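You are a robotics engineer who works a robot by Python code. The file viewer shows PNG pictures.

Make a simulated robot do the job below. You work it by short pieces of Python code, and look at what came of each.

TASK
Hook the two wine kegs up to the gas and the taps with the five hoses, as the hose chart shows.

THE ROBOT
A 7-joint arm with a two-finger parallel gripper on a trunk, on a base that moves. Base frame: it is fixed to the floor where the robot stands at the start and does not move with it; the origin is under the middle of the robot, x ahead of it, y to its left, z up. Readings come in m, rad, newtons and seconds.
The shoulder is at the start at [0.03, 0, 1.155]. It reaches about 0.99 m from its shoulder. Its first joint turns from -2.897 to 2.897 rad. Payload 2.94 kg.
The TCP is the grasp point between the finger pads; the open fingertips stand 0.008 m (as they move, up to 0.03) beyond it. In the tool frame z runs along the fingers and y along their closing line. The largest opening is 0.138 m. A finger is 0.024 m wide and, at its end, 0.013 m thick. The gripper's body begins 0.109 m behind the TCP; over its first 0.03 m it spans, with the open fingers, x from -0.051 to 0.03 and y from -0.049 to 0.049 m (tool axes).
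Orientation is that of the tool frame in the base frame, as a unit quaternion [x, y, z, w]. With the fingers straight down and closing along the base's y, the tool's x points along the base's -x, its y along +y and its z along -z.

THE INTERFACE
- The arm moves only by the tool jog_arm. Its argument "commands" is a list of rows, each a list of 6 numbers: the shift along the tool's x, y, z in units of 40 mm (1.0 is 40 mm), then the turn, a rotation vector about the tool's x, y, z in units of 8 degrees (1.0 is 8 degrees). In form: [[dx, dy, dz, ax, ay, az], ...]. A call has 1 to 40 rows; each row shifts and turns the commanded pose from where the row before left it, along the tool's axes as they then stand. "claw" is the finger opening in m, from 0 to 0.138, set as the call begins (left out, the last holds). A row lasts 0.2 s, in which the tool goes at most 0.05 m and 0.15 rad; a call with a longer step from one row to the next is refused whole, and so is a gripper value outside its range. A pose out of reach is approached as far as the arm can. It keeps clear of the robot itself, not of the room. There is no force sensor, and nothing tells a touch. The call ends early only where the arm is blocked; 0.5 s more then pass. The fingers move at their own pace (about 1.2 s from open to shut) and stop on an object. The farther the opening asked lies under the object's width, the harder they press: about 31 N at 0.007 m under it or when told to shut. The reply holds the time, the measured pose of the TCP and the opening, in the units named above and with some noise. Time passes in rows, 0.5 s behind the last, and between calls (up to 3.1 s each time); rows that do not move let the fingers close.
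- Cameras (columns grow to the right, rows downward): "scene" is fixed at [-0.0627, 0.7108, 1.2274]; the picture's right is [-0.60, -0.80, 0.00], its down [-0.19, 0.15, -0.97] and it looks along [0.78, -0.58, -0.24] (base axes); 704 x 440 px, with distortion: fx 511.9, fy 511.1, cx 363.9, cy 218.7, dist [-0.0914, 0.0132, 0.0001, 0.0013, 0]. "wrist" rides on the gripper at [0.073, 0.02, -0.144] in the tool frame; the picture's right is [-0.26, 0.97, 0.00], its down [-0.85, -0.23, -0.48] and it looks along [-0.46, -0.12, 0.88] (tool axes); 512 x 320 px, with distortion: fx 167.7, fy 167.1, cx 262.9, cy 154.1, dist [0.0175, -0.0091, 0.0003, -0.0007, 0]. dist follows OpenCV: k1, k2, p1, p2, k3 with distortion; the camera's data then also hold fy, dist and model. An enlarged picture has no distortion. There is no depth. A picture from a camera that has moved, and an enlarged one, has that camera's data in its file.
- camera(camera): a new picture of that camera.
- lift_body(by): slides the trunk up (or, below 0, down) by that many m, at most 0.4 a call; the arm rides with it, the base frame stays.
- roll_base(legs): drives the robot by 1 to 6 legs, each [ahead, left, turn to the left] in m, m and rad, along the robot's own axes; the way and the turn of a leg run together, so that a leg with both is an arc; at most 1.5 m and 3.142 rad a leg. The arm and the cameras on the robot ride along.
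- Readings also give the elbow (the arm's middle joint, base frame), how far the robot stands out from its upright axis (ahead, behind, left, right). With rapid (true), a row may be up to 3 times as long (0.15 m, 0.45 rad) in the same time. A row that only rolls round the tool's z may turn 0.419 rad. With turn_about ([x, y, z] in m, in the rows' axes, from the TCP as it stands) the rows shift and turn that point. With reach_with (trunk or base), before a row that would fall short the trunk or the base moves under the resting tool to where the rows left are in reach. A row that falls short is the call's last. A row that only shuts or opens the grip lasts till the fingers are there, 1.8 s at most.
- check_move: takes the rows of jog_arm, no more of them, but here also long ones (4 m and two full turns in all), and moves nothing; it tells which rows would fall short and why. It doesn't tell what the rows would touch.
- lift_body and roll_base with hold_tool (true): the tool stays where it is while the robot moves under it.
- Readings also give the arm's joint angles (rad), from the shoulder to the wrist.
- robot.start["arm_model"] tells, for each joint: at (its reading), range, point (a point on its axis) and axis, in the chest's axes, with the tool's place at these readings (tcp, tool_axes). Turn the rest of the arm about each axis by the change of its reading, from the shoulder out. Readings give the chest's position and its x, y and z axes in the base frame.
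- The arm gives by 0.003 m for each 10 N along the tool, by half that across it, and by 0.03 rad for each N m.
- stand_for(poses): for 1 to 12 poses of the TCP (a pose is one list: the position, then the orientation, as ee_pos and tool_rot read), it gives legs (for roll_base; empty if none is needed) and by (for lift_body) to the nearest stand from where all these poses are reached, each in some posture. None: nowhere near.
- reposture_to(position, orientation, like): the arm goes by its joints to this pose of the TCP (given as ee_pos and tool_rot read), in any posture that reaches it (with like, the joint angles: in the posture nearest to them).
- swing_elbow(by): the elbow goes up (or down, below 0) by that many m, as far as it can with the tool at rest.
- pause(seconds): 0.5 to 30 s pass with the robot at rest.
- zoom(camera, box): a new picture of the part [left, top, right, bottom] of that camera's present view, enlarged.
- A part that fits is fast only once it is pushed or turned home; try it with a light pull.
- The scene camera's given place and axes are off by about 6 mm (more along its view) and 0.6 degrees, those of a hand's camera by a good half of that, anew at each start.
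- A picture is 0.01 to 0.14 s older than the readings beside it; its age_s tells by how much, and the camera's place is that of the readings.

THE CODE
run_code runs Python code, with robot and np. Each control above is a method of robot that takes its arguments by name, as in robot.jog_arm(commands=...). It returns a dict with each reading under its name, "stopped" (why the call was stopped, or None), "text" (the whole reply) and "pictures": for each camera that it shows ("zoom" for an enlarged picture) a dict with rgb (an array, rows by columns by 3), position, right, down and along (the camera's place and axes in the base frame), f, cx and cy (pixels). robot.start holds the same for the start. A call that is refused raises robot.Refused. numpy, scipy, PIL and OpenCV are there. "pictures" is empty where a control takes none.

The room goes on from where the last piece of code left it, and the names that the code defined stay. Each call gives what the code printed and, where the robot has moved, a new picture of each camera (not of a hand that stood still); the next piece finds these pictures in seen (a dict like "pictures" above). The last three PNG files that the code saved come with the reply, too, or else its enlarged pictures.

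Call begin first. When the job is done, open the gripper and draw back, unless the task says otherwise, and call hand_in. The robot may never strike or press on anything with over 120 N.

Request:
begin()

```text
The code runs in /workdir/runs/start0.
clock: 0.0
ee_pos: [0.4072, -0.0726, 1.1423]
tool_rot: [-0.001, 1.0, 0.0, 0.0]
gripper_width: 0.138
joint angles: [0.379, 0.035, 0.19, 1.918, -0.007, 1.189, -0.185]
elbow: [0.0725, -0.0102, 1.5119]
trunk travel left (down, up): [-0.375, 0.079]
robot x, y, heading: [0.0067, -0.0003, 0.005]
stands out: [0.458, 0.283, 0.283, 0.283]
chest position: [-0.0003, -0.0003, 1.1552]
chest axes: [[1.0, 0.0, 0.0], [0.0, 1.0, 0.0], [0.0, 0.0, 1.0]]
at 0 s; pictures: scene, wrist
```

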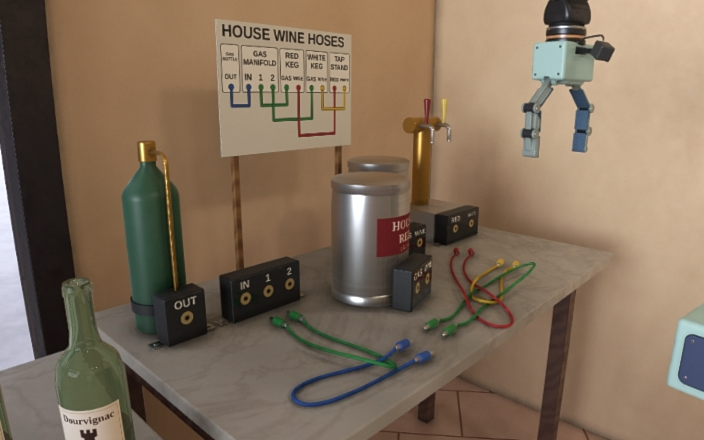

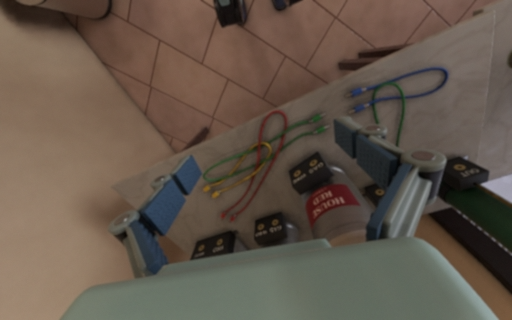

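```python
from PIL import Image
import json
print({k:v for k,v in robot.start.items() if k not in ('pictures',)})
for c,p in robot.start['pictures'].items():
    print(c,{k:v for k,v in p.items() if k!='rgb'})
def save(p,name):
    Image.fromarray(np.asarray(p['rgb']).astype(np.uint8)).save(name)
for i,b in enumerate([[205,10,365,160],[260,230,560,420],[120,190,500,360]]):
    r=robot.zoom(camera='scene',box=b)
    p=r['pictures']['zoom']
    print(p['rgb'].shape,{k:v for k,v in p.items() if k!='rgb'})
    save(p,f'z{i}.png')
```

```text
{'stopped': None, 'text': 'clock: 0.0\nee_pos: [0.4072, -0.0726, 1.1423]\ntool_rot: [-0.001, 1.0, 0.0, 0.0]\ngripper_width: 0.138\njoint angles: [0.379, 0.035, 0.19, 1.918, -0.007, 1.189, -0.185]\nelbow: [0.0725, -0.0102, 1.5119]\ntrunk travel left (down, up): [-0.375, 0.079]\nrobot x, y, heading: [0.0067, -0.0003, 0.005]\nstands out: [0.458, 0.283, 0.283, 0.283]\nchest position: [-0.0003, -0.0003, 1.1552]\nchest axes: [[1.0, 0.0, 0.0], [0.0, 1.0, 0.0], [0.0, 0.0, 1.0]]', 'clock': 0.0, 'ee_pos': [0.4072, -0.0726, 1.1423], 'tool_rot': [-0.001, 1.0, 0.0, 0.0], 'gripper_width': 0.138, 'joint angles': [0.379, 0.035, 0.19, 1.918, -0.007, 1.189, -0.185], 'elbow': [0.0725, -0.0102, 1.5119], 'trunk travel left (down, up)': [-0.375, 0.079], 'robot x, y, heading': [0.0067, -0.0003, 0.005], 'stands out': [0.458, 0.283, 0.283, 0.283], 'chest position': [-0.0003, -0.0003, 1.1552], 'chest axes': [[1.0, 0.0, 0.0], [0.0, 1.0, 0.0], [0.0, 0.0, 1.0]], 'arm_model': {'at': [0.37891, 0.03526, 0.19042, 1.91759, -0.00733, 1.18927, -0.18588], 'range': [[-2.86234, 2.86234], [-1.46608, 2.05949], [-2.56563, 2.56563], [0.03491, 2.56563], [-2.86234, 2.86234], [-2.00713, 2.00713], [-3.00197, 3.00197]], 'point': [[0.03, 0.0, -0.14], [0.03, 0.0, 0.0], [0.0336, -0.0014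, 0.1079], [0.0754, -0.0111, 0.3586], [0.19, -0.0329, 0.3486], [0.4071, -0.0737, 0.26], [0.4071, -0.0738, 0.19]], 'axis': [[0.0, 0.0, -1.0], [0.3699, 0.9291, 0.0], [0.0328, -0.0131, 0.9994], [0.1875, 0.9822, 0.0067], [0.9121, -0.1716, -0.3723], [0.1848, 0.9828, -0.0001], [0.0, -0.0001, -1.0]], 'slides': [False, False, False, False, False, False, False], 'tcp': [0.4071, -0.0738, -0.012], 'tool_axes': [[-1.0, 0.0, 0.0], [0.0, 1.0, -0.0001], [0.0, -0.0001, -1.0]]}}
scene {'position': array([-0.0627,  0.7108,  1.2274]), 'right': array([-0.5996, -0.8003,  0.    ]), 'down': array([-0.1943,  0.1456, -0.9701]), 'along': array([ 0.7763, -0.5817, -0.2428]), 'f': 511.9, 'cx': 363.9, 'cy': 218.7, 'fy': 511.1, 'dist': array([-0.0914,  0.0132,  0.0001,  0.0013,  0.    ]), 'model': 'radial', 'age_s': 0.037}
wrist {'position': array([ 0.3331, -0.0532,  1.2866]), 'right': array([ 0.2626,  0.9649, -0.0013]), 'down': array([ 0.8493, -0.2305,  0.4749]), 'along': array([ 0.458 , -0.1258, -0.88  ]), 'f': 167.7, 'cx': 262.9, 'cy': 154.1, 'fy': 167.1, 'dist': array([ 0.0175, -0.0091,  0.0003, -0.0007,  0.    ]), 'model': 'radial', 'age_s': 0.044}
(442, 704, 3) {'position': array([-0.0627,  0.7108,  1.2274]), 'right': array([-0.5996, -0.8003,  0.    ]), 'down': array([-0.1943,  0.1456, -0.9701]), 'along': array([ 0.7763, -0.5817, -0.2428]), 'f': 1452.3, 'cx': 582.0, 'cy': 608.4, 'age_s': 0.037}
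(442, 704, 3) {'position': array([-0.0627,  0.7108,  1.2274]), 'right': array([-0.5996, -0.8003,  0.    ]), 'down': array([-0.1943,  0.1456, -0.9701]), 'along': array([ 0.7763, -0.5817, -0.2428]), 'f': 1154.6, 'cx': 244.5, 'cy': -25.7, 'age_s': 0.037}
(442, 704, 3) {'position': array([-0.0627,  0.7108,  1.2274]), 'right': array([-0.5996, -0.8003,  0.    ]), 'down': array([-0.1943,  0.1456, -0.9701]), 'along': array([ 0.7763, -0.5817, -0.2428]), 'f': 925.8, 'cx': 454.7, 'cy': 115.4, 'age_s': 0.037}
at 0 s; pictures: z0.png, z1.png, z2.png
```

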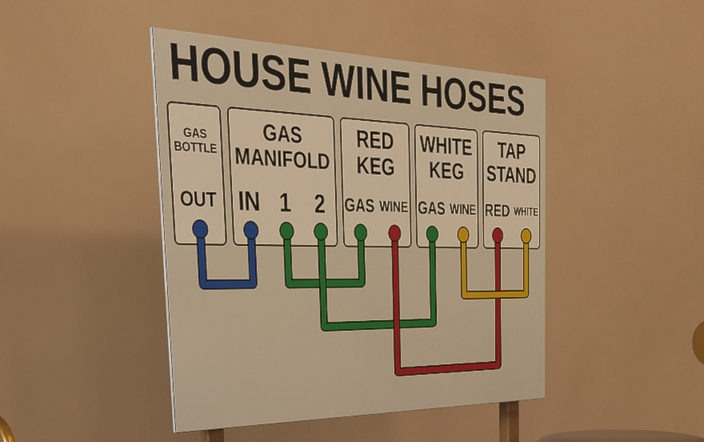

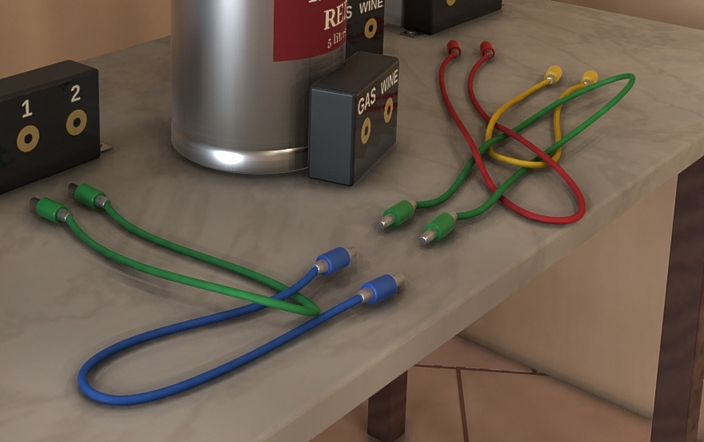

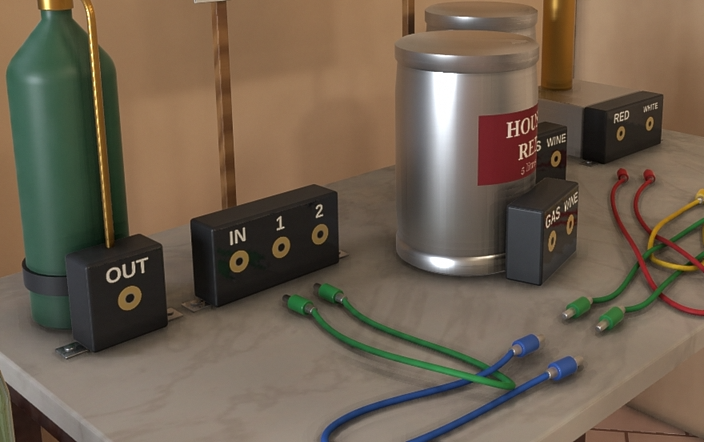

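```python
import cv2
from scipy.spatial.transform import Rotation as Rot
np.set_printoptions(precision=4,suppress=True,linewidth=150)
PICS={}
def zoom(cam,box,name):
    r=robot.zoom(camera=cam,box=[int(round(x)) for x in box]); p=r['pictures']['zoom']; PICS[name]=p; save(p,name+'.png'); return p
def ray(p,uv):
    uv=np.array(uv,float)
    if 'dist' in p and p['dist'] is not None:
        K=np.array([[p['f'],0,p['cx']],[0,p.get('fy',p['f']),p['cy']],[0,0,1]])
        xy=cv2.undistortPoints(uv.reshape(1,1,2),K,np.array(p['dist'],float)).ravel()
    else:
        xy=np.array([(uv[0]-p['cx'])/p['f'],(uv[1]-p['cy'])/p['f']])
    d=np.array(p['along'])+xy[0]*np.array(p['right'])+xy[1]*np.array(p['down'])
    return np.array(p['position'],float),d/np.linalg.norm(d)
def proj(p,X):
    X=np.atleast_2d(np.array(X,float))-p['position']
    c=np.stack([X@p['right'],X@p['down'],X@p['along']],1)
    if 'dist' in p and p['dist'] is not None:
        K=np.array([[p['f'],0,p['cx']],[0,p.get('fy',p['f']),p['cy']],[0,0,1]])
        uv=cv2.projectPoints(c,np.zeros(3),np.zeros(3),K,np.array(p['dist'],float))[0].reshape(-1,2)
    else:
        uv=c[:,:2]/c[:,2:]*p['f']+[p['cx'],p['cy']]
    return uv
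def tri(obs):
    A=np.zeros((3,3));b=np.zeros(3);rs=[]
    for p,uv in obs:
        if isinstance(p,str):p=PICS[p]
        o,d=ray(p,uv);M=np.eye(3)-np.outer(d,d);A+=M;b+=M@o;rs.append((o,M))
    X=np.linalg.solve(A,b)
    return X,np.array([np.linalg.norm(M@(X-o)) for o,M in rs])
def onz(p,uv,z):
    if isinstance(p,str):p=PICS[p]
    o,d=ray(p,uv);return o+d*(z-o[2])/d[2]
zoom('wrist',[180,90,380,250],'w0')
zoom('wrist',[320,50,512,220],'w1')
zoom('scene',[380,180,560,345],'s3')
for i,b in enumerate([[260,230,560,420],[120,190,500,360]]):
    r=robot.zoom(camera='scene',box=b); PICS[f's{i+1}']=r['pictures']['zoom']
```

```text
at 0 s; pictures: w0.png, w1.png, s3.png
```

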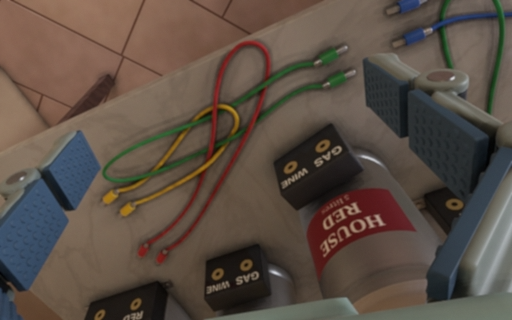

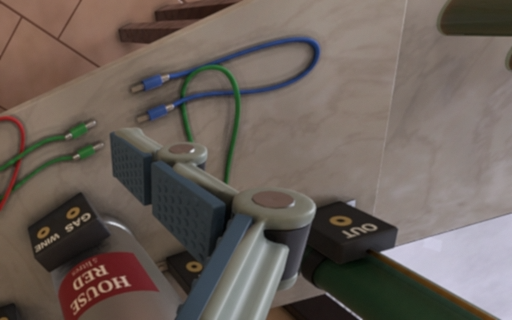

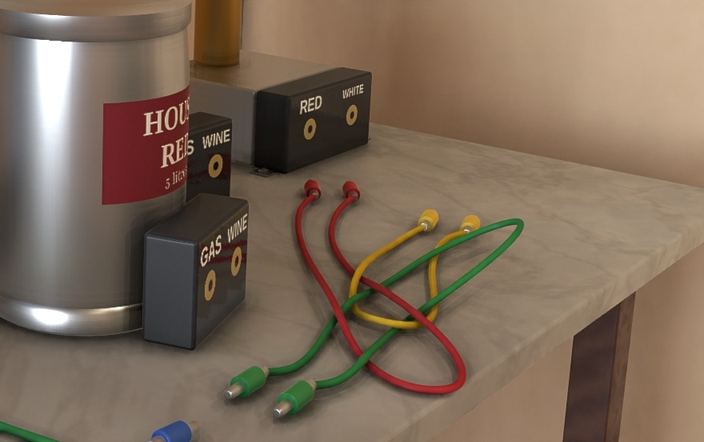

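```python
L={
'gB1':[('s3',(248,381)),('w0',(335,79))],
'gB2':[('s3',(296,396)),('w0',(328,55))],
'y1':[('s3',(428,219)),('w0',(127,209))],
'y2':[('s3',(471,223)),('w0',(110,197))],
'r1':[('s3',(312,188)),('w0',(162,255))],
'r2':[('s3',(351,188)),('w0',(144,249))],
'b1':[('s1',(333,261)),('w1',(157,112))],
'b2':[('s1',(378,289)),('w1',(152,82))],
'RG':[('s3',(210,287)),('w0',(322,147))],
'RW':[('s3',(236,262)),('w0',(291,167))],
'WW':[('s3',(216,165)),('w0',(217,274))],
'OUT':[('s2',(130,298)),('w1',(340,221))],
'TR':[('s3',(310,130)),('w0',(135,304))],
'TW':[('s3',(352,115)),('w0',(100,315))],
'M2':[('s2',(320,234)),('w1',(193,266))],
}
for k,v in L.items(): print(k,*tri(v))
for uv in [(96,317),(611,253),(330,440),(500,226)]:
    print(uv,onz(robot.start['pictures']['scene'],uv,0.76))
```

```text
gB1 [0.5603 0.0731 0.7965] [0.0102 0.0102]
gB2 [0.5189 0.0666 0.7996] [0.0107 0.0107]
y1 [ 0.7323 -0.3473  0.7845] [0.0127 0.0127]
y2 [ 0.6928 -0.3639  0.7885] [0.013 0.013]
r1 [ 0.8732 -0.3277  0.7834] [0.0115 0.0115]
r2 [ 0.8436 -0.3566  0.7857] [0.0117 0.0117]
b1 [0.5184 0.1848 0.8071] [0.008 0.008]
b2 [0.473  0.1802 0.8027] [0.0089 0.0089]
RG [0.6527 0.0304 0.8297] [0.0068 0.0068]
RW [ 0.6793 -0.0238  0.8295] [0.0076 0.0076]
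WW [ 0.912  -0.2174  0.8212] [0.0074 0.0074]
OUT [0.7757 0.4688 0.8406] [0.0029 0.0029]
TR [ 0.9757 -0.4279  0.8103] [0.0087 0.0087]
TW [ 0.9942 -0.5225  0.8096] [0.0095 0.0095]
M2 [0.8239 0.2356 0.8345] [0.0048 0.0048]
(96, 317) [1.0776 0.5812 0.76  ]
(611, 253) [ 0.6442 -0.749   0.76  ]
(330, 440) [0.4471 0.3878 0.76  ]
(500, 226) [ 1.0537 -0.7339  0.76  ]
at 0 s; pictures: none, as the robot has not moved
```

```python
import time
ST={'r':robot.start}
def upd(r):
    if 'ee_pos' in r: ST['r']=r
    return r
def pose():
    r=ST['r']; return np.array(r['ee_pos']),Rot.from_quat(r['tool_rot'])
def Rtool(yaw,tilt=0.0,roll=0.0):
    # yaw (deg): heading of tool -x ; tilt (deg): fingers lean toward that heading
    R0=Rot.from_quat([0,1,0,0])
    return Rot.from_euler('z',yaw,degrees=True)*Rot.from_euler('x',roll,degrees=True)*Rot.from_euler('y',-tilt,degrees=True)*R0
def rows_to(p0,R0,p1,R1,step=0.04,astep=0.13):
    d=np.linalg.norm(p1-p0); rv=(R0.inv()*R1).as_rotvec(); a=np.linalg.norm(rv)
    n=max(1,int(np.ceil(max(d/step,a/astep)-1e-9)))
    rows=[];R=R0
    for i in range(n):
        rows.append(list(R.inv().apply((p1-p0)/n)/0.04)+list(np.degrees(rv/n)/8))
        R=R*Rot.from_rotvec(rv/n)
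    return [[float(x) for x in r] for r in rows]
def show(r=None):
    r=r or ST['r']; R=Rot.from_quat(r['tool_rot']).as_matrix()
    h=np.cross(R[:,1],[0,0,1.]); 
    print('t',r['clock'],'p',r['ee_pos'],'yaw %.1f tilt %.1f roll %.1f'%(np.degrees(np.arctan2(h[1],h[0])),np.degrees(np.arctan2(R[:,2]@h,-R[2,2])),np.degrees(np.arcsin(R[2,1]))),'w',r['gripper_width'],'q',r['joint angles'],'stop',r['stopped'])
def jog(rows,**kw):
    for i in range(0,len(rows),40):
        r=upd(robot.jog_arm(commands=rows[i:i+40],**kw))
        if r['stopped']: print('STOPPED',r['stopped']); return r
    return r
def go(p,R=None,step=0.04,astep=0.13,claw=None,v=True,**kw):
    p0,R0=pose()
    if R is None:R=R0
    if claw is not None: kw['claw']=claw
    r=jog(rows_to(p0,R0,np.array(p,float),R,step,astep),**kw)
    if v: show(r)
    return r
def chk(p,R):
    p0,R0=pose(); return robot.check_move(commands=rows_to(p0,R0,np.array(p,float),R,0.15,0.4))['text']
r=go([0.45,-0.05,1.17],Rtool(0))
print(r['text']); print(r['pictures'].keys())
r=robot.camera(camera='wrist'); print(r['text'], r.keys())
print(chk([0.5,0.25,1.15],Rtool(0)))
```

```text
t 0.9 p [0.4493, -0.0526, 1.1723] yaw 0.0 tilt -0.2 roll -0.1 w 0.138 q [0.326, 0.127, 0.223, 1.726, -0.031, 1.293, -0.094] stop None
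clock: 0.9
ee_pos: [0.4493, -0.0526, 1.1723]
tool_rot: [0.0, 1.0, -0.001, -0.002]
gripper_width: 0.138
joint angles: [0.326, 0.127, 0.223, 1.726, -0.031, 1.293, -0.094]
elbow: [0.11, -0.0187, 1.5078]
joints allow a turn about the tool's z of: [3.142, -2.967]
trunk travel left (down, up): [-0.375, 0.079]
robot x, y, heading: [0.0067, -0.0003, 0.005]
stands out: [0.502, 0.283, 0.283, 0.283]
chest position: [-0.0003, -0.0004, 1.1552]
chest axes: [[1.0, 0.0, 0.0], [0.0, 1.0, 0.0001], [0.0, -0.0001, 1.0]]
dict_keys([])
taken dict_keys(['stopped', 'text', 'taken', 'pictures'])
every row is in reach
at 1 s; pictures: scene, wrist
```

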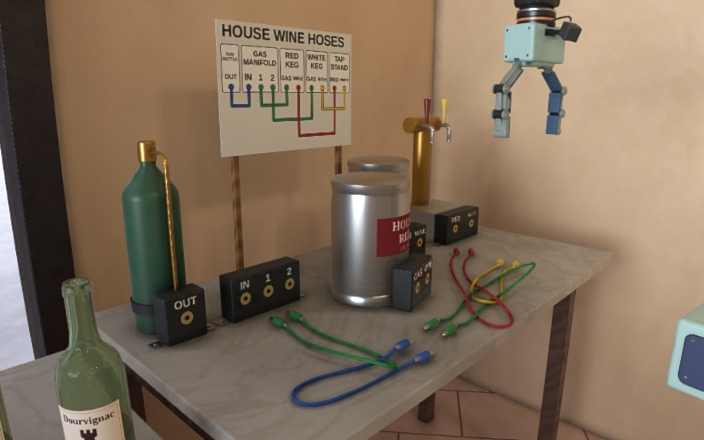

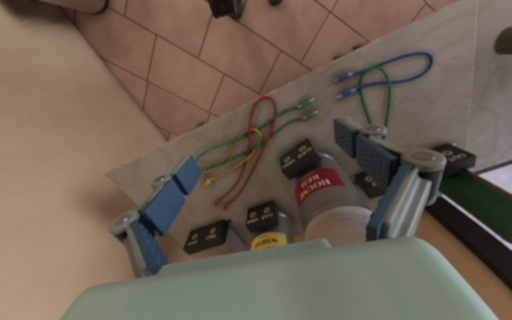

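```python
def campose(p):
    return np.array(p['position']),np.stack([p['right'],p['down'],p['along']],1)
def mosaic(name,box=(76,0,460,240),n=3,cam='wrist',flip=False,sv=True):
    l,t,r_,b=box; w=(r_-l)/n; h=(b-t)/n; tiles=[]
    W,H=(512,320) if cam=='wrist' else (704,440)
    for i in range(n):
        for j in range(n):
            bb=[max(0,l+j*w-3),max(0,t+i*h-2),min(W,l+(j+1)*w+3),min(H,t+(i+1)*h+2)]
            tiles.append(robot.zoom(camera=cam,box=[int(round(x)) for x in bb])['pictures']['zoom'])
    f=float(np.median([p['f'] for p in tiles]))
    x0=min(-p['cx']/p['f'] for p in tiles);x1=max((p['rgb'].shape[1]-1-p['cx'])/p['f'] for p in tiles)
    y0=min(-p['cy']/p['f'] for p in tiles);y1=max((p['rgb'].shape[0]-1-p['cy'])/p['f'] for p in tiles)
    cx=-x0*f;cy=-y0*f;Wd=int((x1-x0)*f)+1;Hd=int((y1-y0)*f)+1
    acc=np.zeros((Hd,Wd,3),np.float32);ws=np.zeros((Hd,Wd),np.float32)
    for p in tiles:
        s=f/p['f'];M=np.array([[s,0,cx-s*p['cx']],[0,s,cy-s*p['cy']]])
        hh,ww=p['rgb'].shape[:2]
        wt=np.minimum(np.minimum(np.arange(ww),np.arange(ww)[::-1])[None,:],np.minimum(np.arange(hh),np.arange(hh)[::-1])[:,None]).astype(np.float32).clip(0,10)
        im=cv2.warpAffine(p['rgb'].astype(np.float32),M,(Wd,Hd),flags=cv2.INTER_LINEAR,borderMode=cv2.BORDER_REPLICATE);wt=cv2.warpAffine(wt,M,(Wd,Hd))
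        acc+=im*wt[...,None];ws+=wt
    img=(acc/np.maximum(ws,1e-6)[...,None]).clip(0,255).astype(np.uint8)
    pos=np.mean([p['position'] for p in tiles],0)
    Rm=Rot.from_matrix([campose(p)[1] for p in tiles]).mean().as_matrix()
    P=dict(rgb=img,position=pos,right=Rm[:,0],down=Rm[:,1],along=Rm[:,2],f=f,cx=cx,cy=cy,spread=np.std([p['position'] for p in tiles],0),tool=pose(),cam=cam)
    PICS[name]=P
    if sv: save(P,name+'.png')
    return P
t0=time.time()
P=mosaic('m0');print(time.time()-t0,P['rgb'].shape,P['f'],P['spread'])
for i in range(4):
    r=upd(robot.pause(seconds=0.5)); show(r); print(r['tool_rot'])
    p=robot.camera(camera='wrist')['pictures']['wrist']; print(p['position'],p['along'],p['right'])
```

```text
13.731230735778809 (932, 1494, 3) 638.2 [0. 0. 0.]
t 1.4 p [0.451, -0.0513, 1.172] yaw 0.0 tilt 0.0 roll 0.0 w 0.138 q [0.326, 0.124, 0.223, 1.73, -0.03, 1.29, -0.094] stop None
[0.0, 1.0, 0.0, 0.0]
[ 0.3772 -0.0297  1.3166] [ 0.46   -0.1269 -0.8788] [ 0.262   0.9651 -0.0022]
t 1.9 p [0.4509, -0.0513, 1.172] yaw 0.0 tilt 0.0 roll 0.0 w 0.138 q [0.326, 0.124, 0.223, 1.73, -0.03, 1.29, -0.096] stop None
[0.0, 1.0, 0.0, 0.0]
[ 0.3771 -0.0297  1.3166] [ 0.46   -0.1268 -0.8788] [ 0.262   0.9651 -0.0021]
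t 2.4 p [0.4509, -0.0513, 1.1719] yaw 0.0 tilt 0.0 roll 0.0 w 0.138 q [0.326, 0.124, 0.223, 1.73, -0.03, 1.29, -0.096] stop None
[0.0, 1.0, 0.0, 0.0]
[ 0.3771 -0.0297  1.3166] [ 0.46   -0.1268 -0.8789] [ 0.2621  0.9651 -0.0021]
t 2.9 p [0.4509, -0.0513, 1.1719] yaw 0.0 tilt 0.0 roll 0.0 w 0.138 q [0.326, 0.124, 0.223, 1.73, -0.03, 1.29, -0.096] stop None
[0.0, 1.0, 0.0, 0.0]
[ 0.3771 -0.0297  1.3166] [ 0.46   -0.1268 -0.8789] [ 0.2621  0.9651 -0.0021]
at 3 s; pictures: scene, wrist, m0.png
```

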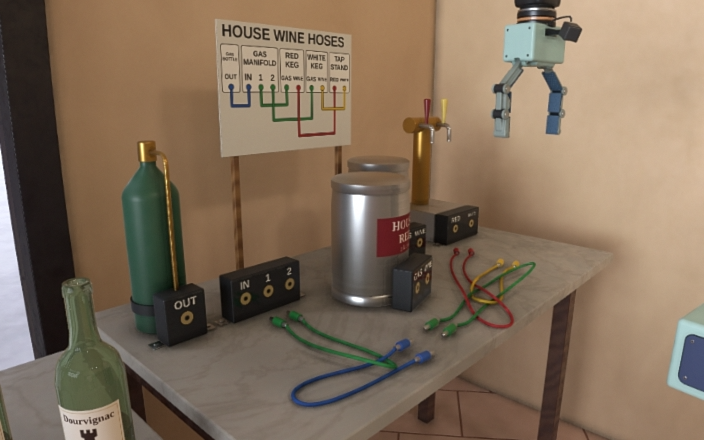

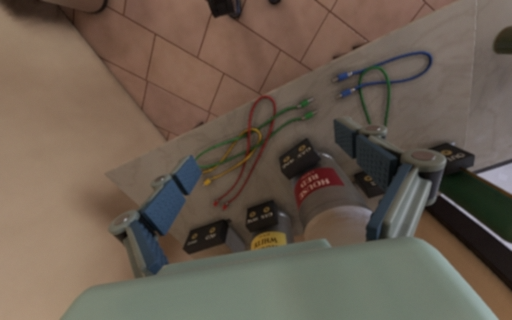

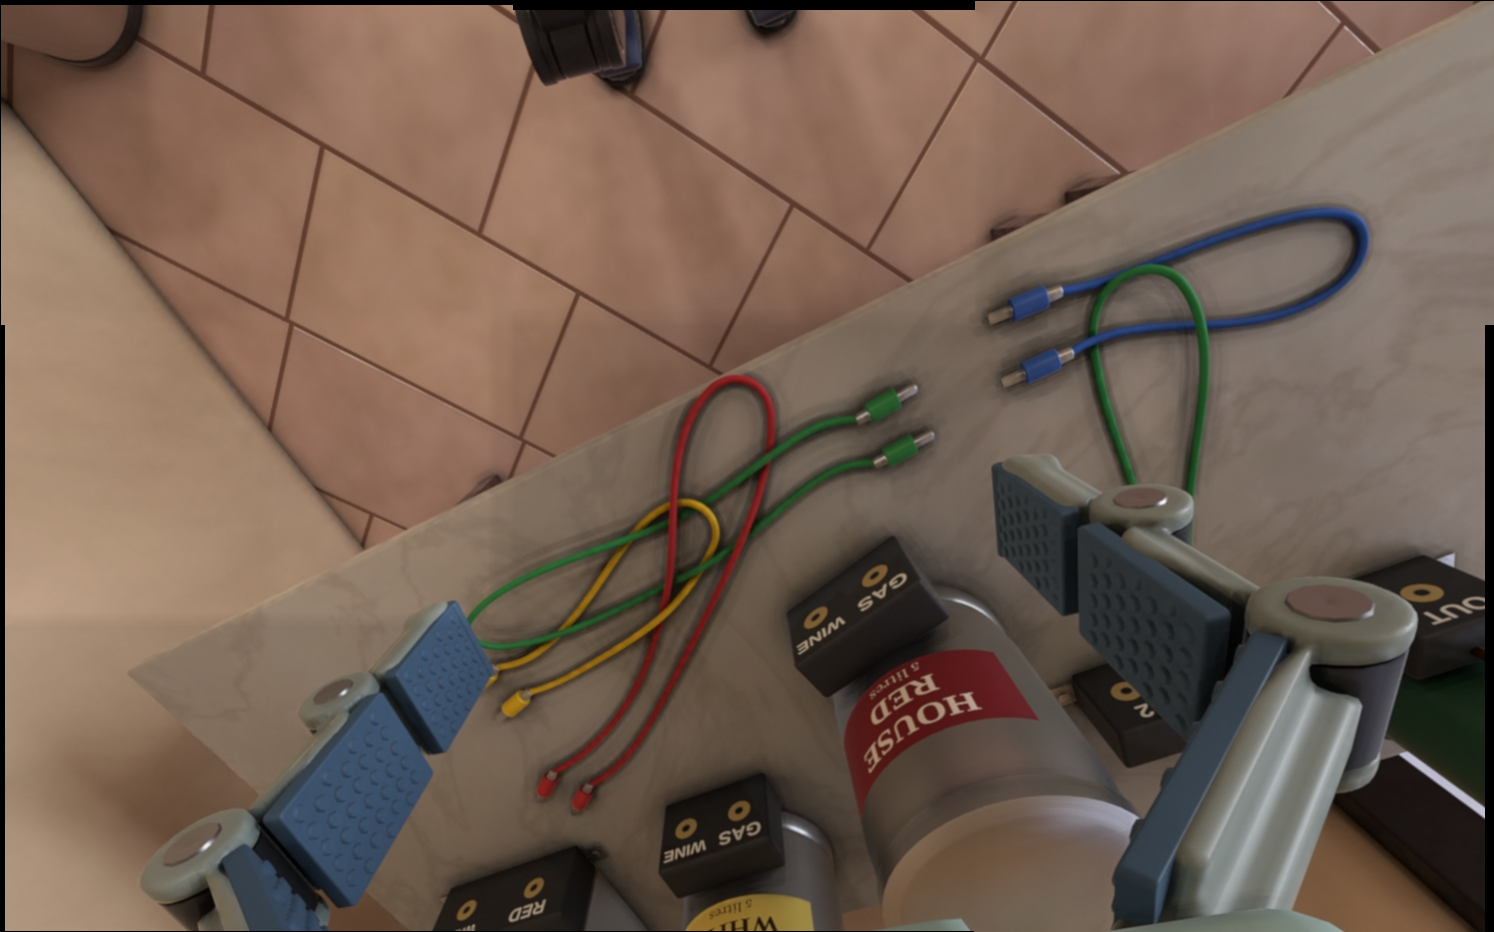

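```python
def settle(t=0.8):
    return upd(robot.pause(seconds=t))
def view(name,p,R,**kw):
    go(p,R,v=False); show(settle()); return mosaic(name,**kw)
go([0.48,0.28,1.12],Rtool(0))
view('c1',[0.52,0.30,0.96],Rtool(0))
view('c2',[0.60,0.33,0.96],Rtool(-60,5))
view('c3',[0.56,0.32,0.96],Rtool(30,20))
```

```text
t 5.2 p [0.4814, 0.2821, 1.1193] yaw -0.1 tilt -0.2 roll -0.3 w 0.138 q [-0.274, 0.482, 0.414, 1.419, -0.199, 1.285, 0.703] stop None
t 7.4 p [0.5181, 0.2971, 0.9589] yaw -0.1 tilt 0.2 roll 0.2 w 0.138 q [-0.304, 0.752, 0.37, 1.457, -0.298, 0.984, 0.747] stop None
t 10.6 p [0.6006, 0.3335, 0.961] yaw -59.9 tilt 4.9 roll 0.0 w 0.138 q [-0.529, 0.997, 0.077, 0.934, -0.159, 1.218, 1.672] stop None
t 14.4 p [0.5588, 0.3184, 0.9614] yaw 29.9 tilt 20.0 roll -0.1 w 0.138 q [-0.244, 0.677, 0.419, 1.665, -0.529, 0.541, 0.426] stop None
at 14 s; pictures: scene, wrist, c1.png, c2.png, c3.png
```

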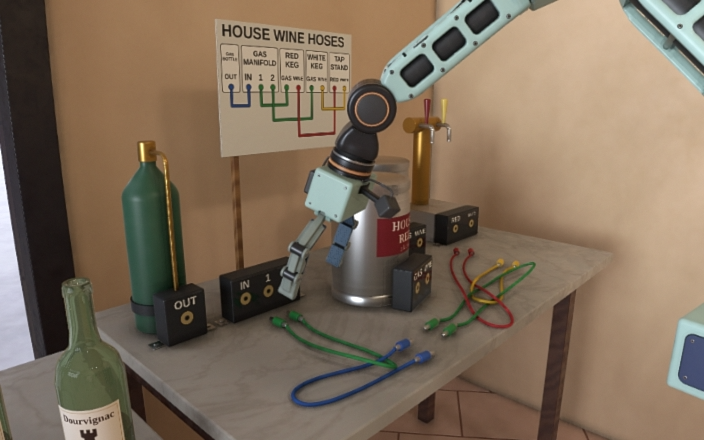

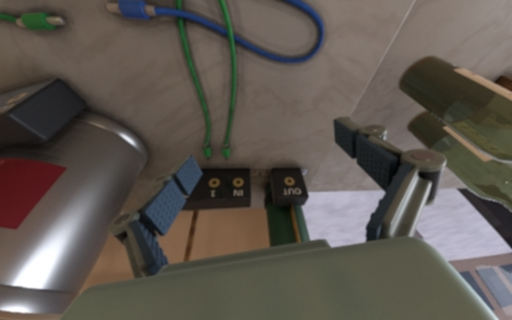

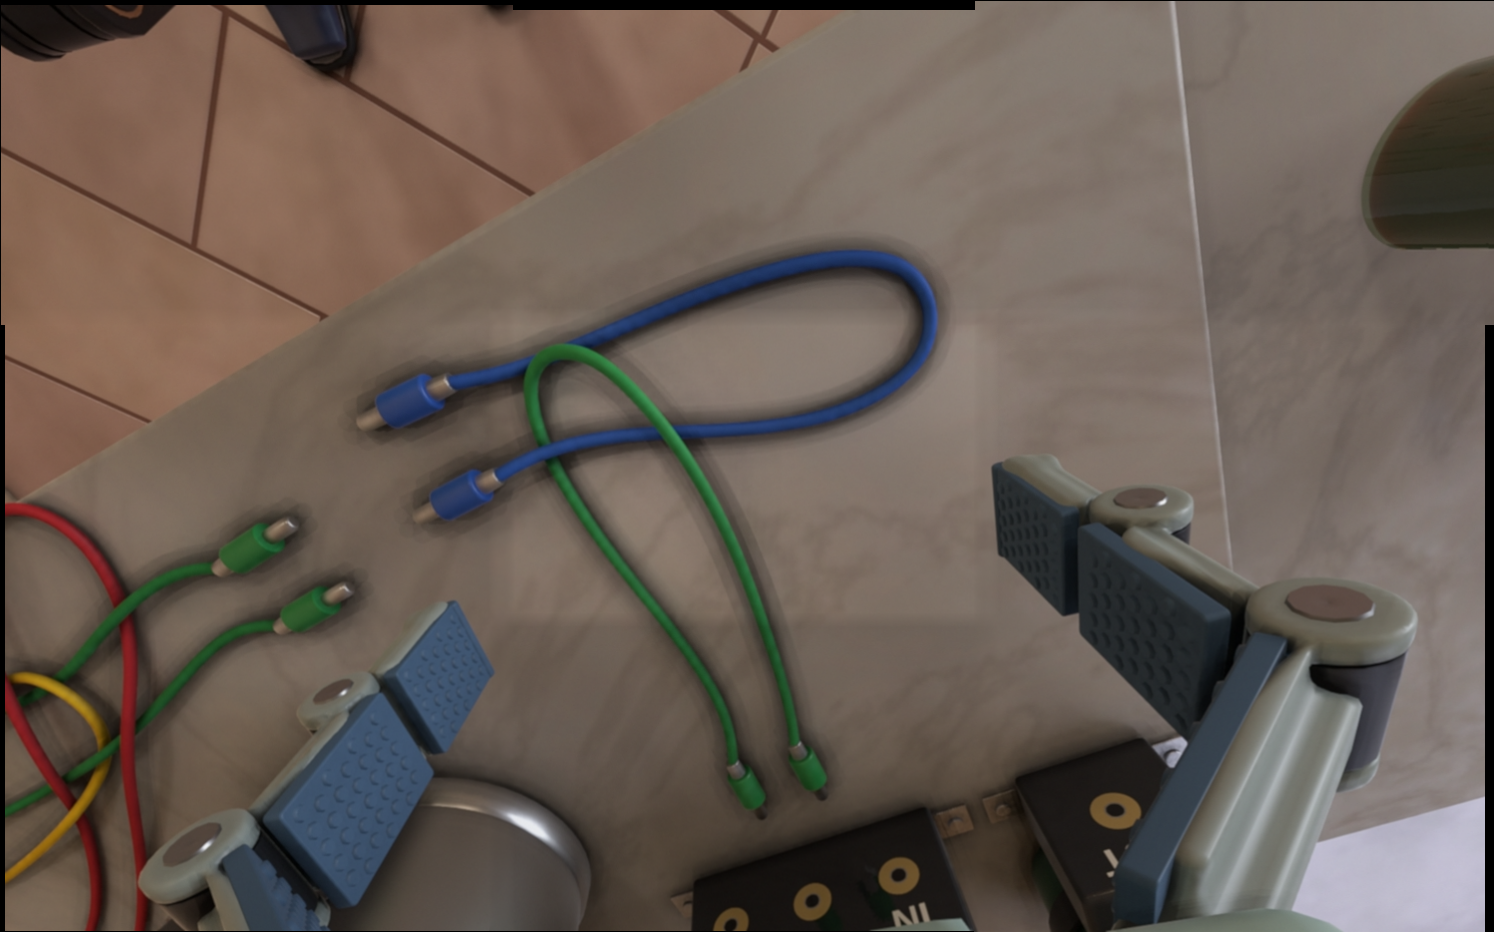

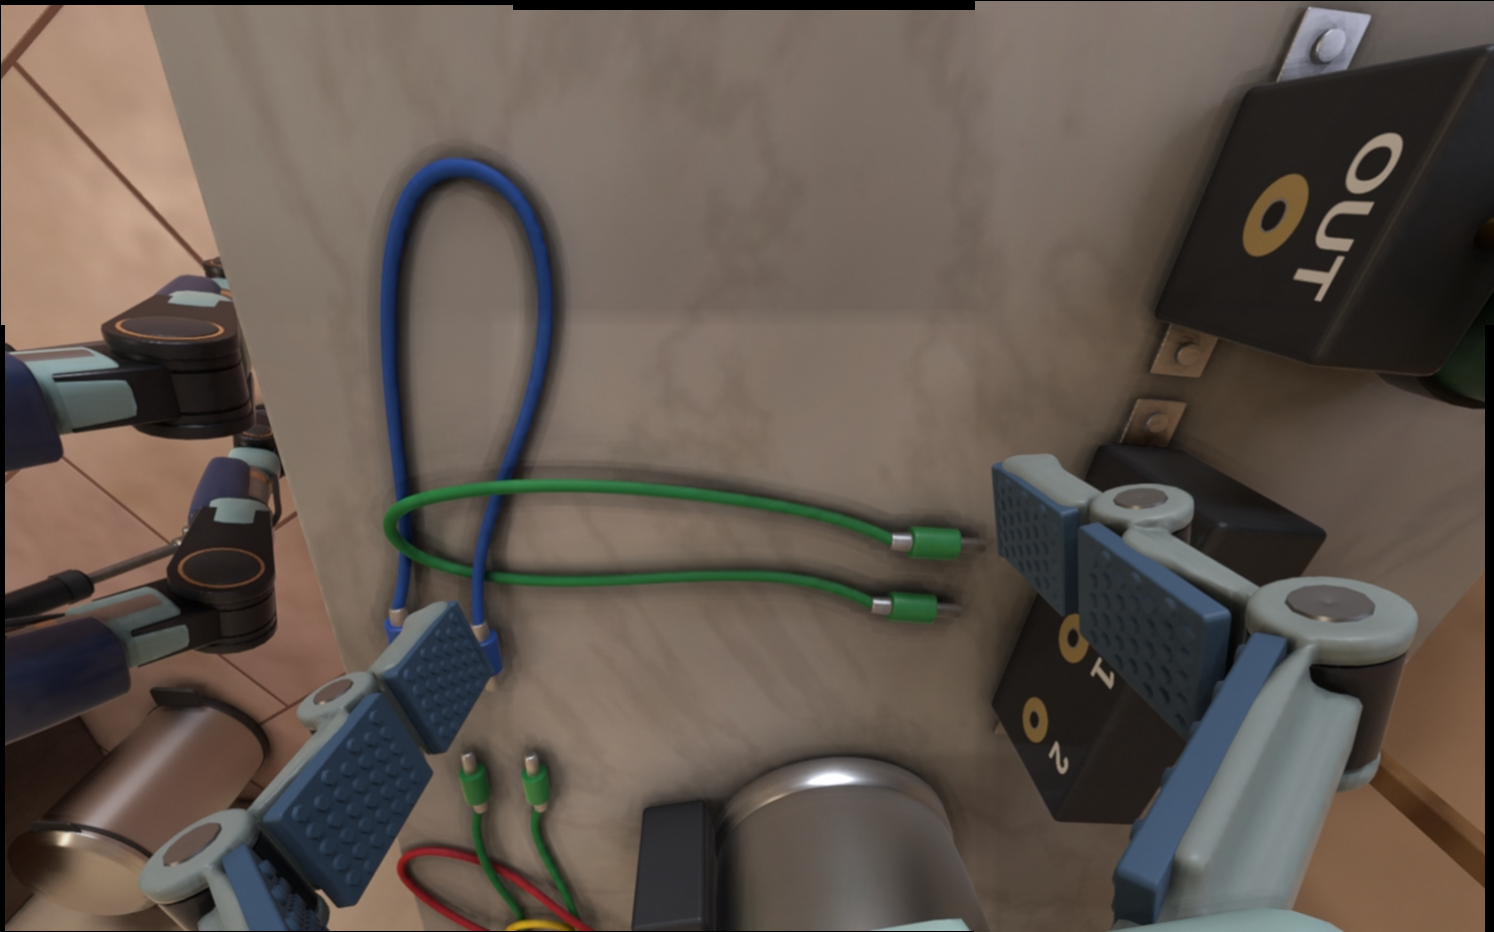

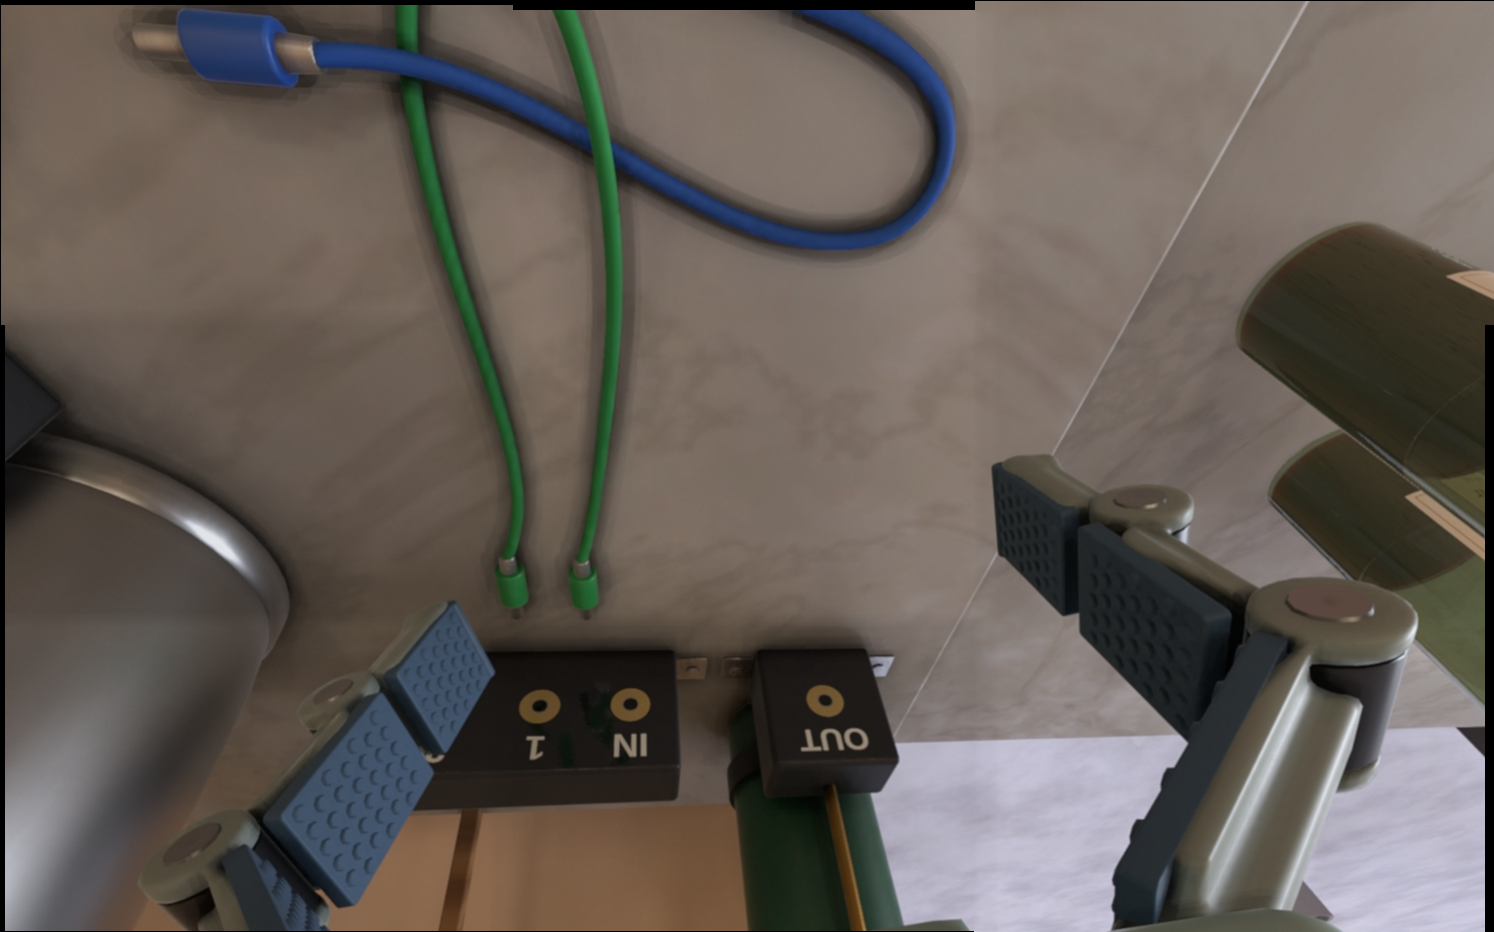

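```python
go([0.48,0.2,1.0],Rtool(0))
go([0.48,-0.1,1.0],Rtool(0))
view('c4',[0.55,-0.15,0.96],Rtool(0))
view('c5',[0.68,-0.27,0.96],Rtool(-20,10))
view('c6',[0.60,-0.20,0.96],Rtool(60,0))
```

```text
t 15.8 p [0.4799, 0.2, 0.9982] yaw 0.1 tilt 0.0 roll 0.3 w 0.138 q [-0.084, 0.508, 0.428, 1.761, -0.25, 0.922, 0.611] stop None
t 17.9 p [0.4808, -0.1004, 1.004] yaw -0.1 tilt -0.0 roll 0.1 w 0.138 q [0.496, 0.421, 0.339, 1.866, -0.173, 0.888, -0.072] stop None
t 19.7 p [0.55, -0.1499, 0.9559] yaw 0.1 tilt -0.1 roll -0.2 w 0.138 q [0.48, 0.668, 0.286, 1.593, -0.232, 0.911, -0.112] stop None
t 22.1 p [0.6781, -0.2698, 0.9623] yaw -19.9 tilt 10.1 roll -0.2 w 0.138 q [0.48, 0.983, 0.183, 0.976, -0.175, 1.023, 0.037] stop None
t 25.5 p [0.6017, -0.2002, 0.9625] yaw 59.6 tilt 0.2 roll -0.1 w 0.138 q [0.623, 0.867, 0.499, 1.276, -0.422, 1.1, -1.124] stop None
at 25 s; pictures: scene, wrist, c4.png, c5.png, c6.png
```

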